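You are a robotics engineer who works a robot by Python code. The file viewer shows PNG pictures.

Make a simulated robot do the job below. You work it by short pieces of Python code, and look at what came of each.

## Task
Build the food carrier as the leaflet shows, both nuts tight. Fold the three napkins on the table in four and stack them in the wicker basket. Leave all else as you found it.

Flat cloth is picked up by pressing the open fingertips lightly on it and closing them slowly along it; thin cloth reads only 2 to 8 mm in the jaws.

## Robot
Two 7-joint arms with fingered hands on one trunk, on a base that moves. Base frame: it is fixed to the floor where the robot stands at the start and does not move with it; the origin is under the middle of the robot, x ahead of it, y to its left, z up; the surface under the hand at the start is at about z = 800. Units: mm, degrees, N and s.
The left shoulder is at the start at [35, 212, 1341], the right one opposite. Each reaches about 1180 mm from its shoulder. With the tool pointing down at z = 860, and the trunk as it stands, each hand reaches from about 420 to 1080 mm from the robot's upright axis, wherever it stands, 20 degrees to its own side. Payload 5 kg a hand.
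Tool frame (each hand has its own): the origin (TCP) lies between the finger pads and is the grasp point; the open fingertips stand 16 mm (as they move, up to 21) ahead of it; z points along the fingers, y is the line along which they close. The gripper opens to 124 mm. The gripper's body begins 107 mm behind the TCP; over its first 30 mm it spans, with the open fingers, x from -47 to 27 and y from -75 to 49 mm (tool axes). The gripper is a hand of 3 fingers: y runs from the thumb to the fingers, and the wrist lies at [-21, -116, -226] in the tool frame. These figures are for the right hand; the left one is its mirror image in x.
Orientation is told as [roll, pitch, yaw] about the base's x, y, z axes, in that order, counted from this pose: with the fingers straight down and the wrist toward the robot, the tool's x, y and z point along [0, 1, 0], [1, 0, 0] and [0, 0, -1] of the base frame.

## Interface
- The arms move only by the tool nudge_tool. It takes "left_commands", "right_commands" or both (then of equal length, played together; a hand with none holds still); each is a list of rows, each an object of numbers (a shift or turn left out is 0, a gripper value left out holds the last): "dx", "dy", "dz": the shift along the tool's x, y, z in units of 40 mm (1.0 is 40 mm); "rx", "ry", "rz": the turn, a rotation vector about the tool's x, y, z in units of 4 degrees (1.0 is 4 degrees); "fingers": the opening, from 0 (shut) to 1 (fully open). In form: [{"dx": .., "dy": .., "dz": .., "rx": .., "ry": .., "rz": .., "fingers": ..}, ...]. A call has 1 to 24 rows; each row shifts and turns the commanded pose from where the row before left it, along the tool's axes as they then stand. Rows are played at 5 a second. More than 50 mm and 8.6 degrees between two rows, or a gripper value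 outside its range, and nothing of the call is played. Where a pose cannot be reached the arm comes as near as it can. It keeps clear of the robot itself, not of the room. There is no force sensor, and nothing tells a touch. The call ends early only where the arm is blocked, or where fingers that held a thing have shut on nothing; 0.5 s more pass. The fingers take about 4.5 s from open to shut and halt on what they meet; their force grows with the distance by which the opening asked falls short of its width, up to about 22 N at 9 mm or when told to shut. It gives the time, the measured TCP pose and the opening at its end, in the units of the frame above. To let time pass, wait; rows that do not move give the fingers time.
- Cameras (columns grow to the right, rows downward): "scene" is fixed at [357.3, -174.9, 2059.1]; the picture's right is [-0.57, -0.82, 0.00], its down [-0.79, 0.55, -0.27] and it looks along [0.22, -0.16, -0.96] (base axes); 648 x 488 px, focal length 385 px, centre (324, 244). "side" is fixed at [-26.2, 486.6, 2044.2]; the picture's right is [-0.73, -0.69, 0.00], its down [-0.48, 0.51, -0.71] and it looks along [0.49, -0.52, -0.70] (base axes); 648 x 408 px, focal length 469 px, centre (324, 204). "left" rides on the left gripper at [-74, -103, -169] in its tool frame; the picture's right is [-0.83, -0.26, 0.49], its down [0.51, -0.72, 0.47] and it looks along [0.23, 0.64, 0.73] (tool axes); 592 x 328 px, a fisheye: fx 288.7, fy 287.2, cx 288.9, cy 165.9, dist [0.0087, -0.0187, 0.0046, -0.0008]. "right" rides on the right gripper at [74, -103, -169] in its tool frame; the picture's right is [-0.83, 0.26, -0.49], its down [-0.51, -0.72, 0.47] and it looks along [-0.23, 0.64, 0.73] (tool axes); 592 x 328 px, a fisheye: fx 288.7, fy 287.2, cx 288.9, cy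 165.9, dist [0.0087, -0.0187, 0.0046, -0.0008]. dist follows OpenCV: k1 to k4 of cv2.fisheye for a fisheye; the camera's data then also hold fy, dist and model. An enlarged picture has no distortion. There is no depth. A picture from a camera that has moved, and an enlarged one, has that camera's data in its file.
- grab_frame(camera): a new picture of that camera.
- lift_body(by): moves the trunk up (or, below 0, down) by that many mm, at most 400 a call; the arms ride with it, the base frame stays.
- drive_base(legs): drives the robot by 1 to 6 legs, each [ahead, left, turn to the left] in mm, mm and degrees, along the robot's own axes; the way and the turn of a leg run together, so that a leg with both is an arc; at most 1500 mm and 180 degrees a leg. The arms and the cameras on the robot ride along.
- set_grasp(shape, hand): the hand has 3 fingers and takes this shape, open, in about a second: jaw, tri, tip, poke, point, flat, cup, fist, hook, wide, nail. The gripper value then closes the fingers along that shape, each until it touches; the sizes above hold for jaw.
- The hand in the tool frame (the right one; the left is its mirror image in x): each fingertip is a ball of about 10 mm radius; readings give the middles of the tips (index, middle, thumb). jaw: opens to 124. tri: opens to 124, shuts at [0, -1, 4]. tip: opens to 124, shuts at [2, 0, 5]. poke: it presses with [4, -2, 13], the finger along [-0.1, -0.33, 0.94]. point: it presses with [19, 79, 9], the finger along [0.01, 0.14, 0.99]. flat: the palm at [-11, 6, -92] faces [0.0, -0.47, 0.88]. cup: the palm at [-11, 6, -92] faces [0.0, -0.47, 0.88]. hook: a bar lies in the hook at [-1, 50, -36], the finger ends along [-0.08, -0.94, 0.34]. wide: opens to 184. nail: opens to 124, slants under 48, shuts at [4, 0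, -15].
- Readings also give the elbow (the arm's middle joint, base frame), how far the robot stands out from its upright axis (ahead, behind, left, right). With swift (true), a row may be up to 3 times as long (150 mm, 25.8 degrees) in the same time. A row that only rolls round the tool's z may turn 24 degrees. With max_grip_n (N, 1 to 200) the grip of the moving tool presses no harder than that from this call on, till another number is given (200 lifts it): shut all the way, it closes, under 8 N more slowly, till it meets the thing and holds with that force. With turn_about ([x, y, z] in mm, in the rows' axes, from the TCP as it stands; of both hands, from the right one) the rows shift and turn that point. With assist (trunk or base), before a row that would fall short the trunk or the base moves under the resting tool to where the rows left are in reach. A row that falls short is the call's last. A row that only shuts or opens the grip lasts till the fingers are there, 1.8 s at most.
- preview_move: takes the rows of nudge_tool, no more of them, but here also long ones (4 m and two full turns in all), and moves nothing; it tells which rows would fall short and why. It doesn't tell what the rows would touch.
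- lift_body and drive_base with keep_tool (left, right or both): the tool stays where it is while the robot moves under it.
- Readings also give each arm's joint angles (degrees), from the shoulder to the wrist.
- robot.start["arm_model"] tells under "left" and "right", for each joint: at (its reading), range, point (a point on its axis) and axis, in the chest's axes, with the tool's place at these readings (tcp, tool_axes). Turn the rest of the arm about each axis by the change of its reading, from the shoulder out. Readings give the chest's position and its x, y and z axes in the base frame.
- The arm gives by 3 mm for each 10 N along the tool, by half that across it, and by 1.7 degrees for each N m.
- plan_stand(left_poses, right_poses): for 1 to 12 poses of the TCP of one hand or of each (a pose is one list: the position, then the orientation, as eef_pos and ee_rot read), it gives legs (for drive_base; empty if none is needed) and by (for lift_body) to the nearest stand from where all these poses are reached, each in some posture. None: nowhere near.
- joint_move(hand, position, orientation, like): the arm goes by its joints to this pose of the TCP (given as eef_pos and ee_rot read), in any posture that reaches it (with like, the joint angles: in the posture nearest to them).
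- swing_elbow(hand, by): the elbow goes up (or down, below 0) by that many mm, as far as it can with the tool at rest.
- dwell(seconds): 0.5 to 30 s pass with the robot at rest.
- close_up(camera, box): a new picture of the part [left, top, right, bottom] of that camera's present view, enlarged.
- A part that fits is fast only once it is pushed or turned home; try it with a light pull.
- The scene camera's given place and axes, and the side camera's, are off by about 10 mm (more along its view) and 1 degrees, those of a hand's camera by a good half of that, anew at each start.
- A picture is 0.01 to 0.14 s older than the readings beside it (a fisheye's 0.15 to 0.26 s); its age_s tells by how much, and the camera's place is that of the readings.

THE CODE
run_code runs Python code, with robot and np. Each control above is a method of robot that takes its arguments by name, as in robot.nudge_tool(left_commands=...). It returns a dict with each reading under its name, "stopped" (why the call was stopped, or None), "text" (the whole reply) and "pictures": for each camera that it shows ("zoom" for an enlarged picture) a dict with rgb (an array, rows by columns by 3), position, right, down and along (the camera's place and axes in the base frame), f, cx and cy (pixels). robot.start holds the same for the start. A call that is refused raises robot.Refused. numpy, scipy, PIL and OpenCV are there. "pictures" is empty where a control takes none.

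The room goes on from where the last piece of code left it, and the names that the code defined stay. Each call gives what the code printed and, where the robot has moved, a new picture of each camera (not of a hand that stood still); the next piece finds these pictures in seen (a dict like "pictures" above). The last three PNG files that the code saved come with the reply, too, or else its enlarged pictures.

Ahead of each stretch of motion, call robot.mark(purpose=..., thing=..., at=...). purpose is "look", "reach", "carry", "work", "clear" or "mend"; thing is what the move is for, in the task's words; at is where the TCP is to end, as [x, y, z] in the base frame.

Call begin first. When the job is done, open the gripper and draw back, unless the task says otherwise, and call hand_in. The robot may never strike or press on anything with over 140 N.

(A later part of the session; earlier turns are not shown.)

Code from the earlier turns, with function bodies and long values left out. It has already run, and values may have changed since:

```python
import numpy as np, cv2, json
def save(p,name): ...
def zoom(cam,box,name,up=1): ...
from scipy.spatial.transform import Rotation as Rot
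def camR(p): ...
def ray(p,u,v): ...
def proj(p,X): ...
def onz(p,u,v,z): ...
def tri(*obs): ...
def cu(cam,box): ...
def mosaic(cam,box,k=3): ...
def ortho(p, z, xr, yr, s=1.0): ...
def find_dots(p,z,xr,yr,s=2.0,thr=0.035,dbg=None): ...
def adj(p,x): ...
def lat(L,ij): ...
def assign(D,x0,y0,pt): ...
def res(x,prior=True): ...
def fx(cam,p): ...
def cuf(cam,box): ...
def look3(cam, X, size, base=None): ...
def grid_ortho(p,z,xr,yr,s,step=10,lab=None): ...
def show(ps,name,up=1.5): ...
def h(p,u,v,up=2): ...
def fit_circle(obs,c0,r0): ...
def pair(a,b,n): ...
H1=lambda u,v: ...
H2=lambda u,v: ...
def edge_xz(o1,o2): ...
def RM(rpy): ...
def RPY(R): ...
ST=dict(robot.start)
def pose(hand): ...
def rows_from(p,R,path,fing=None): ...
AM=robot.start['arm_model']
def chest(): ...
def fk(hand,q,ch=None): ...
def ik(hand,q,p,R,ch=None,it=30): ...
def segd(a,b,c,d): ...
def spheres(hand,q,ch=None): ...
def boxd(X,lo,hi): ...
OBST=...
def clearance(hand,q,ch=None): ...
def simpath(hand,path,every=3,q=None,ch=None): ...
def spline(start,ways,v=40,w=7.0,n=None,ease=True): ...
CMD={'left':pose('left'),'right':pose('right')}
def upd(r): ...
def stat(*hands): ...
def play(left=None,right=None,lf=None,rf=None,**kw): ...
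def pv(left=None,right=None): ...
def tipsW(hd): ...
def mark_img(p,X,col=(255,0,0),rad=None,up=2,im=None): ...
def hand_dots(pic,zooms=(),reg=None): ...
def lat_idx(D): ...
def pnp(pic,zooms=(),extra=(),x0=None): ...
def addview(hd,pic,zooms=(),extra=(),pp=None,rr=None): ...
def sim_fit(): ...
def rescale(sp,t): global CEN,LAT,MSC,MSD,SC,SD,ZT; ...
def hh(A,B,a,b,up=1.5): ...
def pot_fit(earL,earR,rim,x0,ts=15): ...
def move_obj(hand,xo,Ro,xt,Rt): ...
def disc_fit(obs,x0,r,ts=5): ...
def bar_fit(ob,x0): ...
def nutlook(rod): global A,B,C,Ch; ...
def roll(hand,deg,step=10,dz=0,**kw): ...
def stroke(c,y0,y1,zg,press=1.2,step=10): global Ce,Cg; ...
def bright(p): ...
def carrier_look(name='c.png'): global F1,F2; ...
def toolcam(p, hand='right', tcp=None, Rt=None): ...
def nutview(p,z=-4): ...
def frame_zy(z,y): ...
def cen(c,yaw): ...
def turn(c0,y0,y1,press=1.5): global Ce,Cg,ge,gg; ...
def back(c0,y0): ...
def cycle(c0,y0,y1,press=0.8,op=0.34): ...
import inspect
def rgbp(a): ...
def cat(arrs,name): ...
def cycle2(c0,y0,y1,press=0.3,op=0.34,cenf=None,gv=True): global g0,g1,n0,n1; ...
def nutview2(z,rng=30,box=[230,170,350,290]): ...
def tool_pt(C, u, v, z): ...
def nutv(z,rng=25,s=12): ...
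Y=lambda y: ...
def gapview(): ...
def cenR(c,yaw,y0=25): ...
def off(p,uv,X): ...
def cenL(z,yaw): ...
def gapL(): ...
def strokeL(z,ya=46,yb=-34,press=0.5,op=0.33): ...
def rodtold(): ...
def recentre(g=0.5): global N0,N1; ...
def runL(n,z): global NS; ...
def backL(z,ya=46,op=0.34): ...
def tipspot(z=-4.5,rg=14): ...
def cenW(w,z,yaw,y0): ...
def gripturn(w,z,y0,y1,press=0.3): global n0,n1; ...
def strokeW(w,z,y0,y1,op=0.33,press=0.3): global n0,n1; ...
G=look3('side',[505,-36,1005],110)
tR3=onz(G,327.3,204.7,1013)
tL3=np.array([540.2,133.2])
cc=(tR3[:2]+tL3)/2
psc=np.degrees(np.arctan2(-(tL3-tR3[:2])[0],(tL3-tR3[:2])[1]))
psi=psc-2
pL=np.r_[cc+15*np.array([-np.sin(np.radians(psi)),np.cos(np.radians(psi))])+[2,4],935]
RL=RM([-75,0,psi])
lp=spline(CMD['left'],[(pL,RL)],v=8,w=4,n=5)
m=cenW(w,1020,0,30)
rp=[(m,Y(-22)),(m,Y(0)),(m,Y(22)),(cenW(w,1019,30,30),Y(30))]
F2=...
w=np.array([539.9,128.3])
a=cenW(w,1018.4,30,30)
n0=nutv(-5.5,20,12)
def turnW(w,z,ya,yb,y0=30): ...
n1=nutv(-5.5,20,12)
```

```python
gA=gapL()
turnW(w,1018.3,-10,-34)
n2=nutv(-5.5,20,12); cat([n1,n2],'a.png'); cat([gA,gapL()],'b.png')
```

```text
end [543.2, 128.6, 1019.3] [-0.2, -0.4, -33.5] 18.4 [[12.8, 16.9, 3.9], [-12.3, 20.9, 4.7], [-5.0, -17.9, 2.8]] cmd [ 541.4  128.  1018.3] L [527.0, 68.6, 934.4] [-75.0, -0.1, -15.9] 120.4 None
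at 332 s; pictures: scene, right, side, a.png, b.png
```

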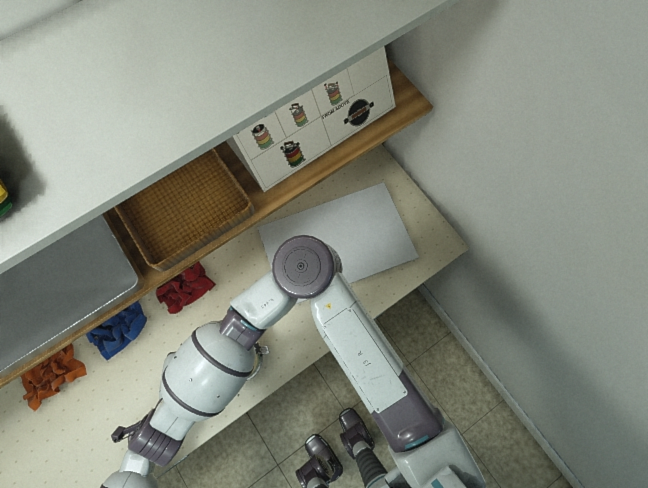

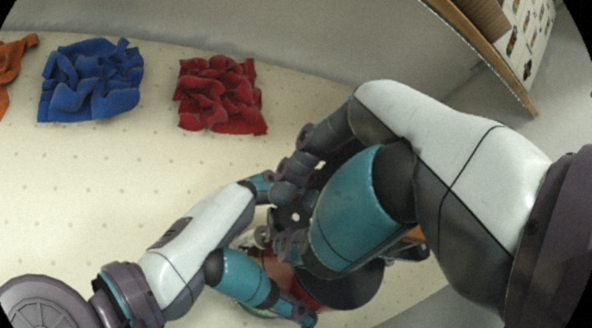

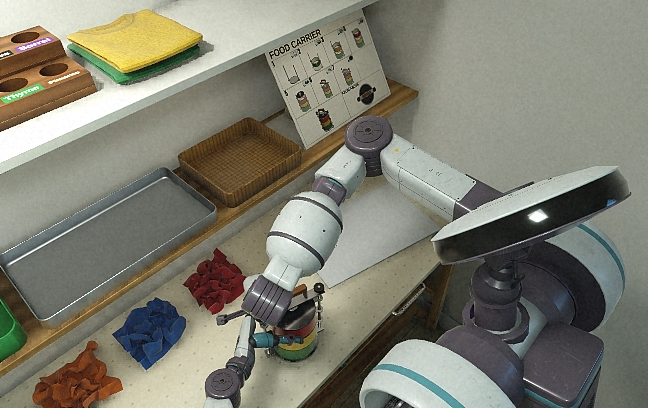

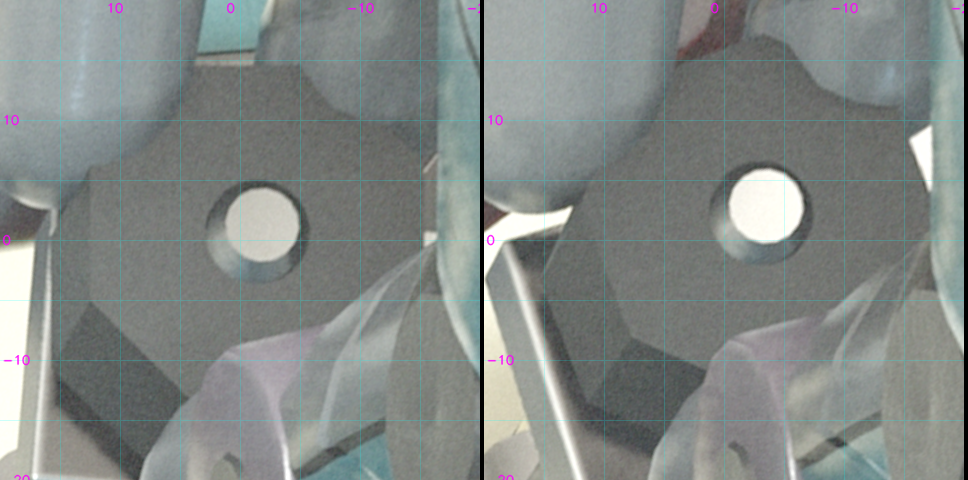

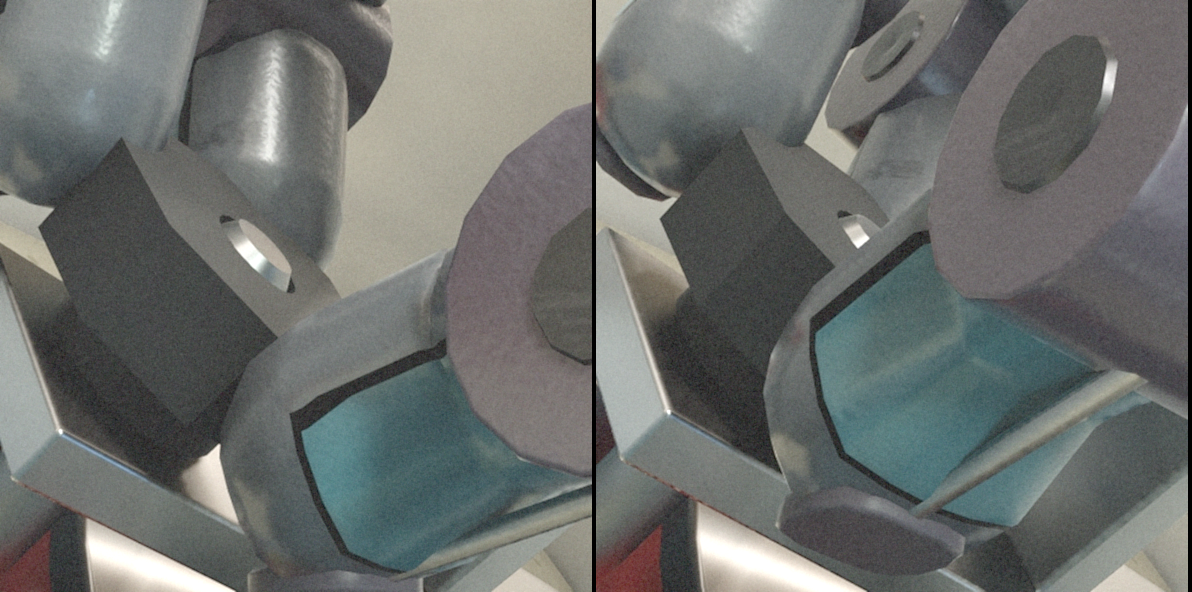

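```python
Lw=robot.grab_frame(camera='left')['pictures']['left']
P=np.ravel(proj(Lw,np.array([[499+2,-33+4,1003.]]))); print(P)
u,v=P[:2]
ims=[cu('left',[int(u-15),int(v-15),int(u+15),int(v+15)])['rgb'].astype(float) for k in range(5)]
m=np.mean(ims,0); cat([np.clip((m/255.)**0.5*255*1.45,0,255).astype(np.uint8),np.clip((m-8)*6,0,255).astype(np.uint8)],'b.png'); cat([Lw],'a.png')
```

```text
[410.27 200.63]
at 332 s; pictures: b.png, a.png
```

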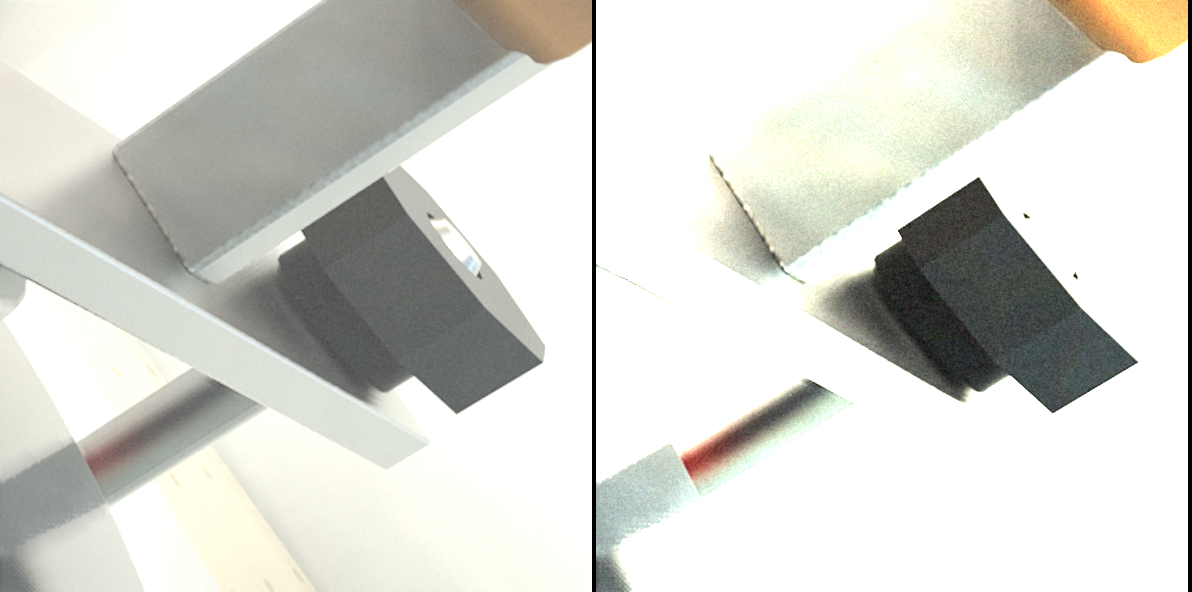

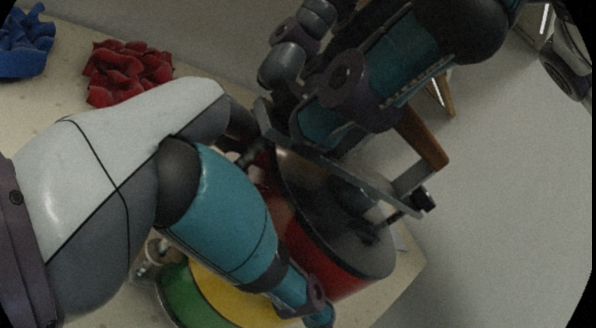

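```python
NC={'red':[850,70,815],'blue':[850,308,815],'orange':[850,545,815]}
for nm,X in NC.items():
    a=look3('scene',X,270); b=look3('side',X,270)
    globals()['A_'+nm]=a; globals()['B_'+nm]=b
    show([a,b],nm+'.png',1.5)
```

```text
at 332 s; pictures: red.png, blue.png, orange.png
```

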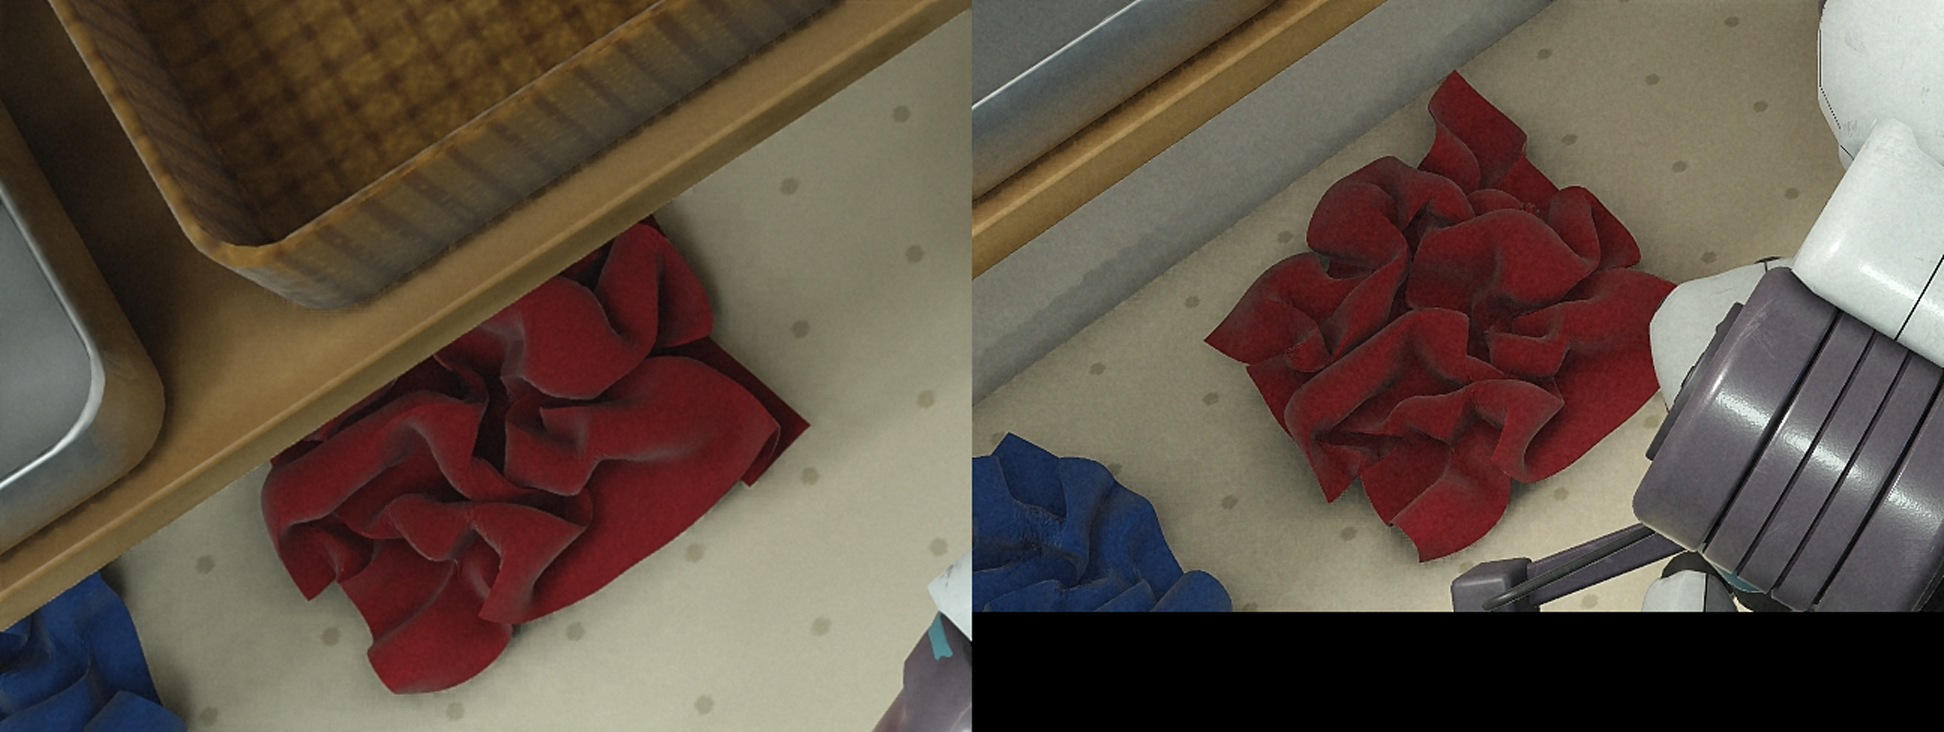

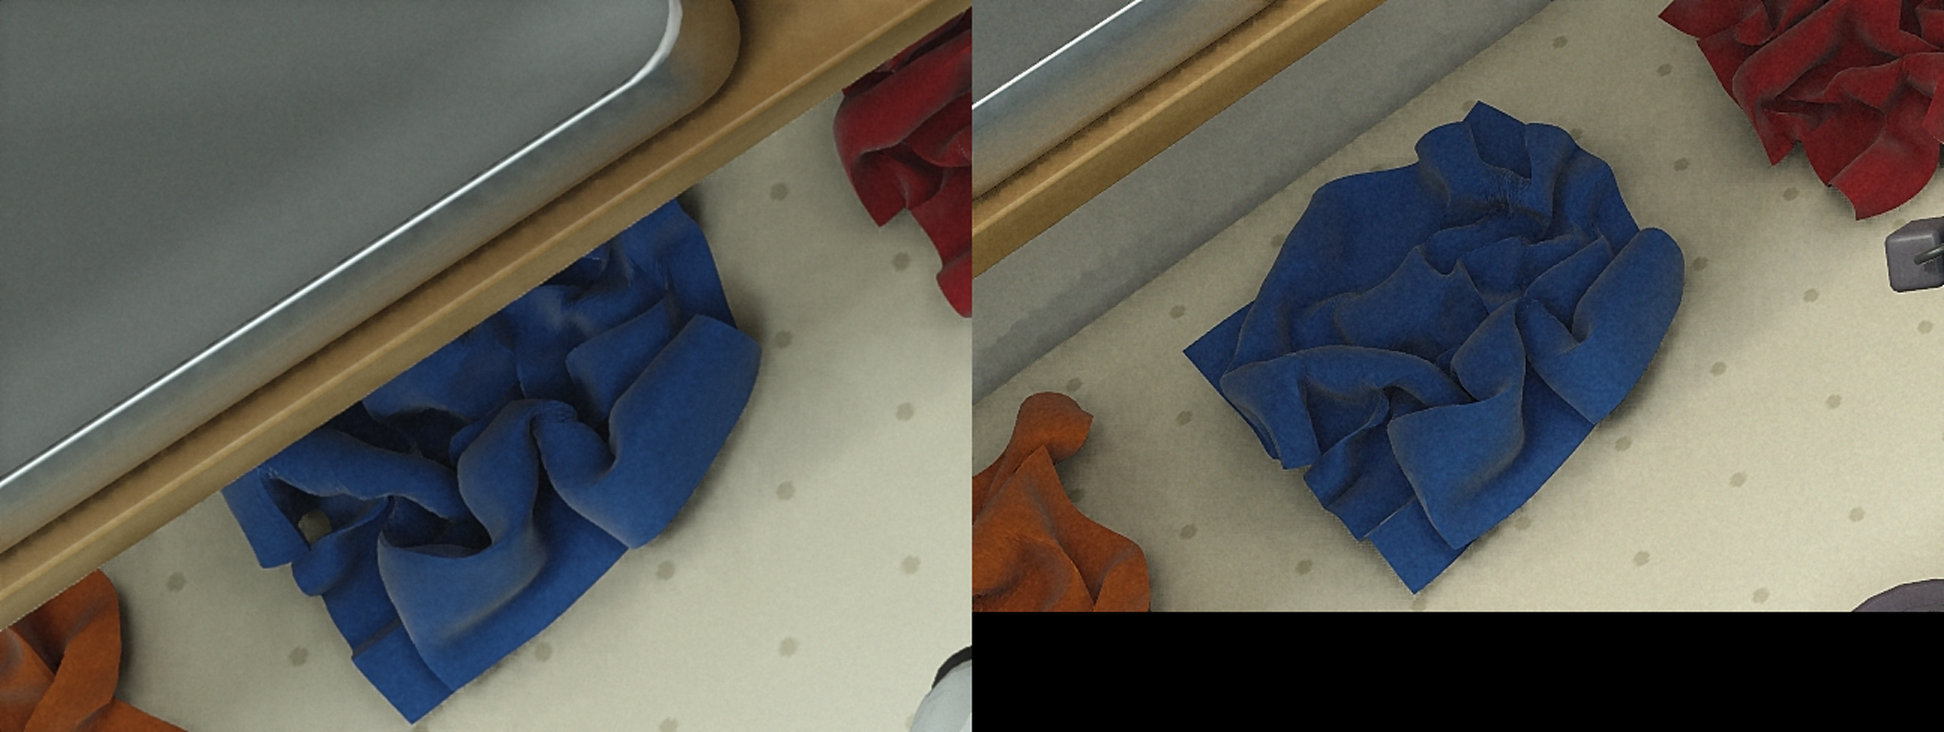

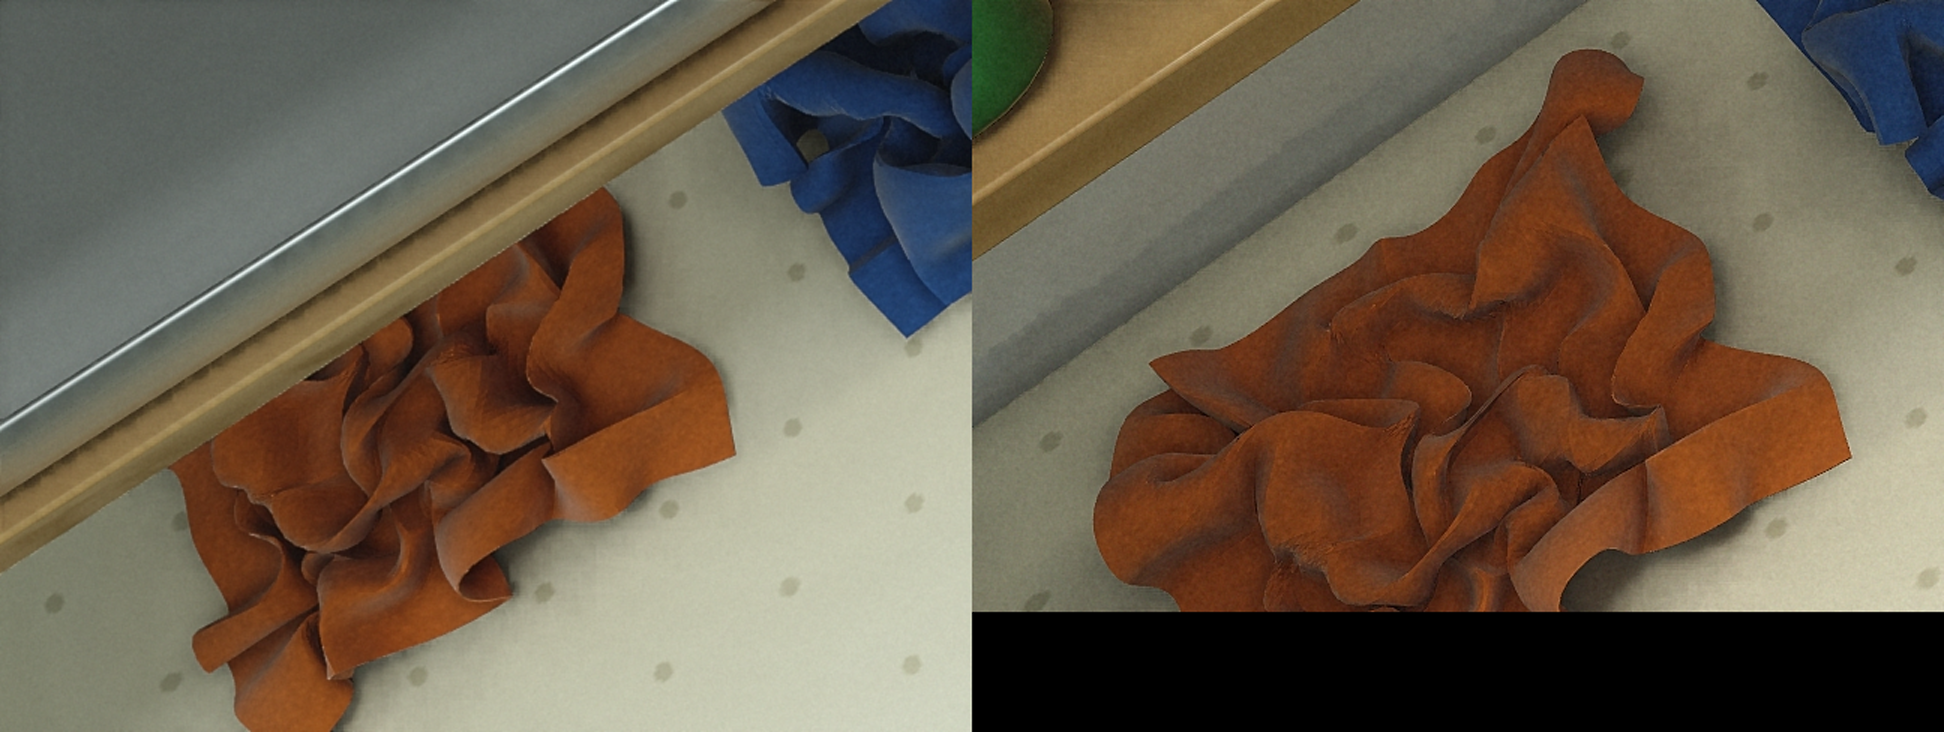

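```python
print(OBST)
print({k:v for k,v in ST.items() if k not in('pictures','text')})
a=look3('scene',[810,570,810],300); 
Rw=robot.grab_frame(camera='right')['pictures']['right']; Lw=robot.grab_frame(camera='left')['pictures']['left']
show([a],'a.png',2); show([Rw,Lw],'b.png',1.5)
```

```text
{'shelf': ([728, -790, 1157], [1000, 1500, 1180]), 'upshelf': ([676, -790, 1598], [1000, 1500, 1620]), 'wallR': ([-2000, -1500, 0], [2000, -792, 2500]), 'wallB': ([975, -2000, 0], [2000, 2000, 2500]), 'table': ([376, -790, 700], [975, 1500, 803]), 'basket': ([742, -238, 1178], [985, 30, 1228]), 'tray': ([738, 65, 1178], [985, 600, 1218]), 'leaflet': ([776, -700, 1178], [985, -280, 1500]), 'rodR': ([533, -7, 800], [543, 3, 1014]), 'rodL': ([509, 158, 800], [519, 168, 1014])}
{'stopped': None, 'clock': 332.2, 'left_eef_pos': [527.0, 68.6, 934.4], 'left_ee_rot': [-75.0, -0.1, -15.9], 'left_width': 120.4, 'left_shape': 'wide', 'left_fingertips': [[-9.2, 71.9, 2.8], [15.9, 70.8, 5.2], [0.5, -67.1, 4.1]], 'left_joint angles': [34.5, 56.7, -50.3, 110.6, 135.9, -22.9, -9.4], 'left_elbow': [151.0, 596.1, 1079.0], 'right_eef_pos': [543.2, 128.6, 1019.3], 'right_ee_rot': [-0.2, -0.4, -33.5], 'right_width': 18.4, 'right_shape': 'tri', 'right_fingertips': [[12.8, 16.9, 3.9], [-12.3, 20.9, 4.7], [-5.0, -17.9, 2.8]], 'right_joint angles': [108.3, 8.1, -104.9, 113.7, 62.7, -104.3, 139.0], 'right_elbow': [512.8, -244.9, 1356.0], 'trunk travel left (down, up)': [-525.0, 39.0], 'robot x, y, heading': [2.2, 0.7, -0.0], 'stands out': [630.0, 260.0, 690.0, 330.0], 'chest position': [16.6, -0.1, 1346.4], 'chest axes': [[0.9641, -0.0001, -0.2654], [0.0001, 1.0, 0.0], [0.2654, 0.0, 0.9641]], 'arm_model': {'left': {'at': [59.38, 14.75, -46.02, 99.04, 15.42, -93.21, 47.15], 'range': [[-66.0, 170.0], [-23.0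, 147.0], [-147.0, 147.0], [2.0, 144.0], [-164.0, 164.0], [-115.0, 115.0], [-172.0, 172.0]], 'point': [[20.0, 127.9, 0.0], [20.0, 211.7, 0.0], [139.4, 248.3, -70.7], [436.5, 308.6, -217.5], [521.8, 210.9, -150.8], [634.2, -7.5, 21.9], [677.7, -7.5, -11.8]], 'axis': [[0.0, -1.0, 0.0], [0.5093, 0.0, 0.8606], [-0.8322, -0.2547, 0.4925], [-0.2143, -0.6715, -0.7093], [-0.3743, 0.7272, -0.5753], [-0.4465, -0.6851, -0.5755], [-0.7905, 0.0006, 0.6125]], 'slides': [False, False, False, False, False, False, False], 'tcp': [805.2, -29.3, -165.1], 'tool_axes': [[-0.0037, 1.0, -0.0058], [0.9649, 0.0051, 0.2627], [0.2627, -0.0046, -0.9649]]}, 'right': {'at': [6.57, 80.26, 3.88, 106.03, 67.6, -51.95, 19.38], 'range': [[-66.0, 170.0], [-23.0, 147.0], [-147.0, 147.0], [2.0, 144.0], [-164.0, 164.0], [-115.0, 115.0], [-172.0, 172.0]], 'point': [[20.0, -128.0, 0.0], [20.0, -211.7, 0.0], [22.8, -353.2, -24.1], [64.6, -683.7, -73.9], [207.8, -680.9, -46.8], [490.1, -602.5, 19.1], [533.9, -602.6, -14.0]], 'axis': [[0.0, -1.0, 0.0], [-0.9934, 0.0, -0.1144], [0.0194, -0.9856, -0.168], [-0.1797, -0.1687, 0.9691], [0.9399, 0.2611, 0.2198], [0.1998, -0.943, 0.2661], [0.7973, -0.0014, -0.6036]], 'slides': [False, False, False, False, False, False, False], 'tcp': [663.1, -581.5, -166.1], 'tool_axes': [[0.0005, 1.0, -0.0017], [0.9619, 0.0, 0.2735], [0.2735, -0.0018, -0.9619]]}}, "left joints allow a turn about the tool's z of": [180.0, -190.0], "right joints allow a turn about the tool's z of": [40.0, -110.0]}
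at 332 s; pictures: a.png, b.png
```

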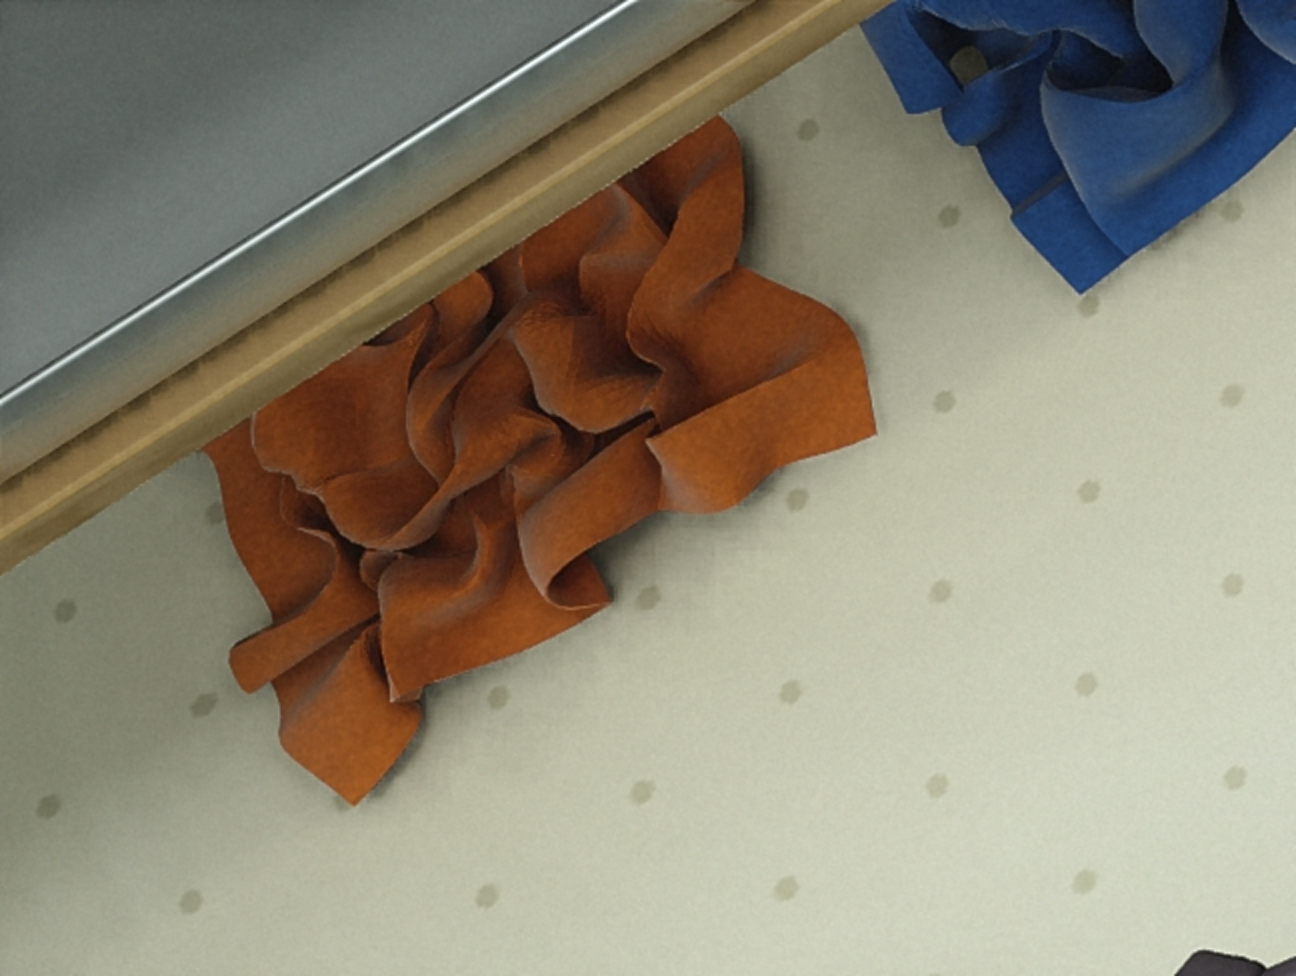

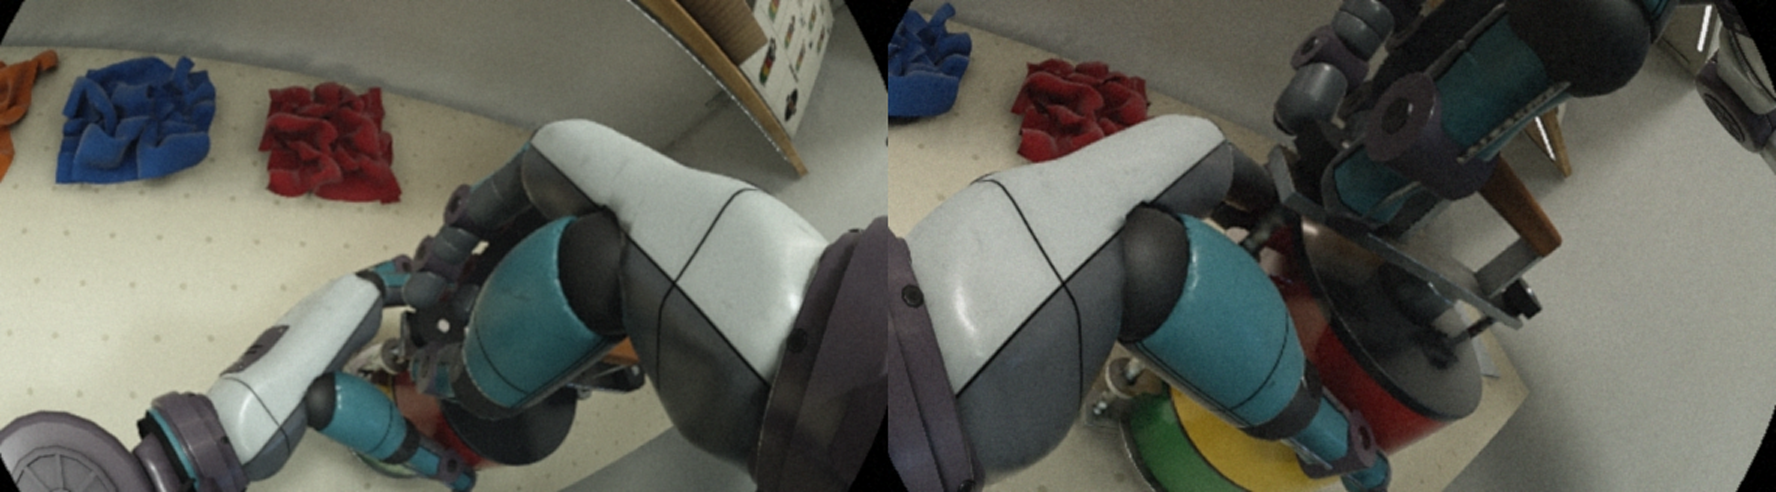

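```python
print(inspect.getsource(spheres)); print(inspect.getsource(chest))
oR=onz(a,875/2,433/2,808); oL=onz(a,355/2,803/2,803); print(oR,oL)
for k in('rodR','rodL'): OBST.pop(k,None)
OBST['carrier']=([455,-20,800],[585,115,998]); OBST['handle']=([500,0,998],[540,98,1043]); OBST['nutL']=([522,110,800],[558,146,1014]); OBST['nutR']=([480,-50,800],[516,-15,1014])
R0=RM([0,0,0])
def Rz(a): return Rot.from_euler('z',a,degrees=True).as_matrix()
def Ry(a): return Rot.from_euler('y',a,degrees=True).as_matrix()
def Rx(a): return Rot.from_euler('x',a,degrees=True).as_matrix()
def pair(c,phi,gap,s=25,tau=0,rho=0):
    c=np.array(c,float); e=Rz(phi)@np.array([0,1.,0])
    return (c+e*gap/2,Rz(phi)@Ry(-tau)@Rx(-rho)@Rz(-s)@R0),(c-e*gap/2,Rz(phi)@Ry(-tau)@Rx(rho)@Rz(s)@R0)
def simpair(keys,base,q0=None,verbose=True,ch=None):
    cp,cR=chest(); ch=ch or (cp+[base[0]-ST['robot x, y, heading'][0],base[1]-ST['robot x, y, heading'][1],0],cR)
    out={}
    for i,hd in enumerate(('left','right')):
        q=np.array(ST[hd+'_joint angles'] if q0 is None else q0[hd],float); rg=np.array(AM[hd]['range'])
        t,TR,_,_=fk(hd,q,ch); cur=(t,TR); rows=[]
        for nm,k in keys:
            p=spline(cur,[k[i]],v=40,w=7); worst=(999,); me=0; mm=999
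            for P,R in p:
                q,e=ik(hd,q,P,R,ch); me=max(me,e); c,E,W=clearance(hd,q,ch); c=[x for x in c if x[1]!='table'][0]; worst=min(worst,c)
            mg=np.minimum(q-rg[:,0],rg[:,1]-q)
            rows.append('%s %-8s err %3d q %s margin %d(j%d) E %s %s'%(hd[0],nm,me,q.round().astype(int),mg.min(),mg.argmin()+1,E.round(),worst)); cur=k[i]
        out[hd]=q
        if verbose: print('\n'.join(rows))
    return out
def seq(yc,n,opt):
    f=n+90*opt
    u=Rz(n)@np.array([1.,0,0]); C=np.array([575,yc,0.])
    return [('pre',pair([640,530,950],0,200,35)),('pinch',pair([775,545,812],10,170,35)),('out',pair([660,yc,860],n,240,25,20)),('hang',pair(C+u*70+[0,0,1120],n,265,25,30)),
      ('mid',pair(C-u*70+[0,0,950],n,265,25,20)),('fold1',pair(C+u*55+[0,0,815],n,265,25,0)),('up',pair(C+[0,0,900],n+45*opt,200,25)),('pinch2',pair(C+[0,0,812],f,128,22)),
      ('lift',pair(C+[0,0,1000],n+60*opt,128,22,10)),('over',pair([600,200,1260],0,128,22,35)),('front',pair([700,-104,1340],0,128,22,40)),('basket',pair([930,-104,1200],0,128,22,35))]
for base,n,opt in [((40,220),0,1),((40,220),-15,1),((60,350),40,-1)]:
    print(base,n,opt); simpair(seq(520,n,opt),base)
```

```text
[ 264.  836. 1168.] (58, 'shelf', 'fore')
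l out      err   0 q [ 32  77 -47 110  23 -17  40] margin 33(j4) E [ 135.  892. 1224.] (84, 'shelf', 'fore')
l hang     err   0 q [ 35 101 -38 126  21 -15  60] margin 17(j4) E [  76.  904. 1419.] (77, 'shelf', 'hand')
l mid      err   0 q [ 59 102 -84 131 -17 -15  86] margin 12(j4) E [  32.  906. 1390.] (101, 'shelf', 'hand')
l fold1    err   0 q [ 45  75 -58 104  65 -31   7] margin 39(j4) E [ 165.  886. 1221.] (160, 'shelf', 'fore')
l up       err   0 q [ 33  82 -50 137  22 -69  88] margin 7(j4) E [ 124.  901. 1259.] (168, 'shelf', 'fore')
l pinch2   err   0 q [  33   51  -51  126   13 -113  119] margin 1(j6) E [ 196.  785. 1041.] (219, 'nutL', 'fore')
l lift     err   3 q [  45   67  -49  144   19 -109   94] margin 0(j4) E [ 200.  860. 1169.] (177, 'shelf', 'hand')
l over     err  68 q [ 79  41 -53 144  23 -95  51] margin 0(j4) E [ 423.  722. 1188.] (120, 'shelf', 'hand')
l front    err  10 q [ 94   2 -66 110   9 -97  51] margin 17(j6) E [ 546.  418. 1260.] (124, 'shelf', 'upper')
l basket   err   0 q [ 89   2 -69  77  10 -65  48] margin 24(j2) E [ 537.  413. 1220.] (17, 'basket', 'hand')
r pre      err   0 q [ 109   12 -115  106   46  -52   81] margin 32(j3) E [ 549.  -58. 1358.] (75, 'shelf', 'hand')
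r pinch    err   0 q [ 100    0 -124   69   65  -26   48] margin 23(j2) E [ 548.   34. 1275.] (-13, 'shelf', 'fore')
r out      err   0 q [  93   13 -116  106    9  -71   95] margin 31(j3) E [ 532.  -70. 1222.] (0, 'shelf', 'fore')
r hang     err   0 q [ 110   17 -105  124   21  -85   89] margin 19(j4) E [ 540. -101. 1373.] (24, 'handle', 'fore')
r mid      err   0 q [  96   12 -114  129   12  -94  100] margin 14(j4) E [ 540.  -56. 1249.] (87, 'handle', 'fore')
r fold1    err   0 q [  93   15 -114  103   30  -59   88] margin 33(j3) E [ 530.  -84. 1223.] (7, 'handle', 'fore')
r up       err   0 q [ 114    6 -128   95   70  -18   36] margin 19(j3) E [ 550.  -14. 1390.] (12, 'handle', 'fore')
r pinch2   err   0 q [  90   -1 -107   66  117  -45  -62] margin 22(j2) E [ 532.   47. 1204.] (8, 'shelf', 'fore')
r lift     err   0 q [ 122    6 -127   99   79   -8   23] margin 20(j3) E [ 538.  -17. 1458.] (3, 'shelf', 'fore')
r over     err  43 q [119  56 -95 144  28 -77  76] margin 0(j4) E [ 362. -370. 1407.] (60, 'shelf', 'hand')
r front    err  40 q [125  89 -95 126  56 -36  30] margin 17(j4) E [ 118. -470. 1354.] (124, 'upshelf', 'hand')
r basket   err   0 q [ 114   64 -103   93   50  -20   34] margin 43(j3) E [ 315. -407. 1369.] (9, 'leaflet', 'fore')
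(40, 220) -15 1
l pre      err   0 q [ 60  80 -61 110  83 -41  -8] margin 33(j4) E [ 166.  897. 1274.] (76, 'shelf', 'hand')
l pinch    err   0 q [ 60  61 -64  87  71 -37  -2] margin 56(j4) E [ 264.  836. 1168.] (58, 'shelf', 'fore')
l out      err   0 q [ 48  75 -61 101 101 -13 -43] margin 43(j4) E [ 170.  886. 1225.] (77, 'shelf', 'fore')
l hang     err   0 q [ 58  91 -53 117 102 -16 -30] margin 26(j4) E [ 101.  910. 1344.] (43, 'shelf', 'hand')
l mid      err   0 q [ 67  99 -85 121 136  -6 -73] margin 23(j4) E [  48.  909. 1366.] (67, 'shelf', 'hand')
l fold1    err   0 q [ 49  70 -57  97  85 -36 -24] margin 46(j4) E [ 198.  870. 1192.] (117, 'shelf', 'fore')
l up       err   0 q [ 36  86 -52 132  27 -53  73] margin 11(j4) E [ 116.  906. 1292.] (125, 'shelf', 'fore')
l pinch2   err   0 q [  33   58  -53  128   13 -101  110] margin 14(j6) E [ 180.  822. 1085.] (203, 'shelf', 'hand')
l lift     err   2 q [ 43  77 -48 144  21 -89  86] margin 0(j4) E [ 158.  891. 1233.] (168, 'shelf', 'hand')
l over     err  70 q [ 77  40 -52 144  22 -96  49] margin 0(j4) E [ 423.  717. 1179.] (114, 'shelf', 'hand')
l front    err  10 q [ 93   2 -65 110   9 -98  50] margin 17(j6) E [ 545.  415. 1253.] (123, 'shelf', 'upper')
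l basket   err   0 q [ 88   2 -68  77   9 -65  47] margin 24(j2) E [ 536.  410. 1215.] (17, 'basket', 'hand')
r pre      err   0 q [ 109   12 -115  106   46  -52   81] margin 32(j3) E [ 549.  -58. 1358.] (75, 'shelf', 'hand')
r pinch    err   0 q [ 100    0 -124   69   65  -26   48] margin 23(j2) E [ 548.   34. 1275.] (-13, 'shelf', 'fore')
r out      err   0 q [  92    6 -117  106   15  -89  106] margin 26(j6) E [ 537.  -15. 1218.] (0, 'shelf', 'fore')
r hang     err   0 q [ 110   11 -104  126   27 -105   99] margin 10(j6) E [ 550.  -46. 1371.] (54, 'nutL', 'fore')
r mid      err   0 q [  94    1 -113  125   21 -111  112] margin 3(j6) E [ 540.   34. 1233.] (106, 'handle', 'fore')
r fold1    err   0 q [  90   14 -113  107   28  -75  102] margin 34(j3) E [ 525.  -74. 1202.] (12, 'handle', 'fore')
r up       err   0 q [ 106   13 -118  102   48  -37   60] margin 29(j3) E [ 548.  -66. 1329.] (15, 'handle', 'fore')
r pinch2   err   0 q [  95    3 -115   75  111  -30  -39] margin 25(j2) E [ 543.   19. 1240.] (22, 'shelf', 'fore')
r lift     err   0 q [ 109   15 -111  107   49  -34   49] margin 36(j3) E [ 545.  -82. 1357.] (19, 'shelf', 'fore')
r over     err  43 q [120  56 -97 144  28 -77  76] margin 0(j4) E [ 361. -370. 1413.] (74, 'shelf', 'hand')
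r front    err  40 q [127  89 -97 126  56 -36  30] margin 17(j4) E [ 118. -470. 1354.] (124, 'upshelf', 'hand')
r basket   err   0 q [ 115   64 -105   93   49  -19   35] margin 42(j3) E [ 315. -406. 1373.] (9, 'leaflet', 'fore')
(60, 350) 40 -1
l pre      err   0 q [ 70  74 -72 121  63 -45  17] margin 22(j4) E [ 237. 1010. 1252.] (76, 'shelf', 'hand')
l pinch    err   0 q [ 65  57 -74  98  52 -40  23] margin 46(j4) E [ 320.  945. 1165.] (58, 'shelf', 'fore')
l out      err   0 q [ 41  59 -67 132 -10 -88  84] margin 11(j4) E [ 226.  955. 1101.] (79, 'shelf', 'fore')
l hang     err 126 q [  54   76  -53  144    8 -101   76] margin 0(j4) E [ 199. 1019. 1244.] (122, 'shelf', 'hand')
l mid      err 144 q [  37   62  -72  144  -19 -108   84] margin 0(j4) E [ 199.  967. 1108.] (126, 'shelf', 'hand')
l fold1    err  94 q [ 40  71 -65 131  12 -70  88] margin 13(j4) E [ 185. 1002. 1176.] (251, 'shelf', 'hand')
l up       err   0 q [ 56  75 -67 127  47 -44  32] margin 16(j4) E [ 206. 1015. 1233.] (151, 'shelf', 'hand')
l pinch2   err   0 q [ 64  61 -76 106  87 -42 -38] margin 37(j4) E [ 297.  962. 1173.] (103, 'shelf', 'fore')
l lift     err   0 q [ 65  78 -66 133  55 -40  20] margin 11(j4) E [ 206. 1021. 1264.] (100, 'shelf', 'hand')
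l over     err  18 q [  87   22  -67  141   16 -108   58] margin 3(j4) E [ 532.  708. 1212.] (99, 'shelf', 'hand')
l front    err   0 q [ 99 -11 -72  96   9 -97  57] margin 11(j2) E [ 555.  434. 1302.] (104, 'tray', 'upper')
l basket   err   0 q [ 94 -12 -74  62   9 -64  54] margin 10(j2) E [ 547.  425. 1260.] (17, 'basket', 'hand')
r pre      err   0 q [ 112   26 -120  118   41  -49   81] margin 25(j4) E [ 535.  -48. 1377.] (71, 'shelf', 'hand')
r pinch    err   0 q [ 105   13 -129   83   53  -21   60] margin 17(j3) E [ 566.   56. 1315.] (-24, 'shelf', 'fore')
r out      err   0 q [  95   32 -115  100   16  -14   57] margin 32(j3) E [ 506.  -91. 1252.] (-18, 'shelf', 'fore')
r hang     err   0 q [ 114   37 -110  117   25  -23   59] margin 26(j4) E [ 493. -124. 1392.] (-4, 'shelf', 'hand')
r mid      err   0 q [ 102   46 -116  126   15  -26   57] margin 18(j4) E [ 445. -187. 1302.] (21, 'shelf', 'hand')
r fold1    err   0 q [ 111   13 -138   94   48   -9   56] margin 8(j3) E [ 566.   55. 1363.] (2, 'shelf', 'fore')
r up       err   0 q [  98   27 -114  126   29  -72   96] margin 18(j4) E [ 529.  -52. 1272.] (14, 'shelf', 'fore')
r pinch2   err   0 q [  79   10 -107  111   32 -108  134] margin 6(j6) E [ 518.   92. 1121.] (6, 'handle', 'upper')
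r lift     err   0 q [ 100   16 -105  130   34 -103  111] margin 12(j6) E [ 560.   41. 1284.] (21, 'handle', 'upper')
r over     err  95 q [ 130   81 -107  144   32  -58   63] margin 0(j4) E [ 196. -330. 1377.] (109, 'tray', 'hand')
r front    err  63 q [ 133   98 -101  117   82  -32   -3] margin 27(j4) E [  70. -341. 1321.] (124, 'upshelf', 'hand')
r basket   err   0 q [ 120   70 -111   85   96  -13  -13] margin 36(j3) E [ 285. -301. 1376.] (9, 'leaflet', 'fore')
at 332 s; pictures: none, as the robot has not moved
```

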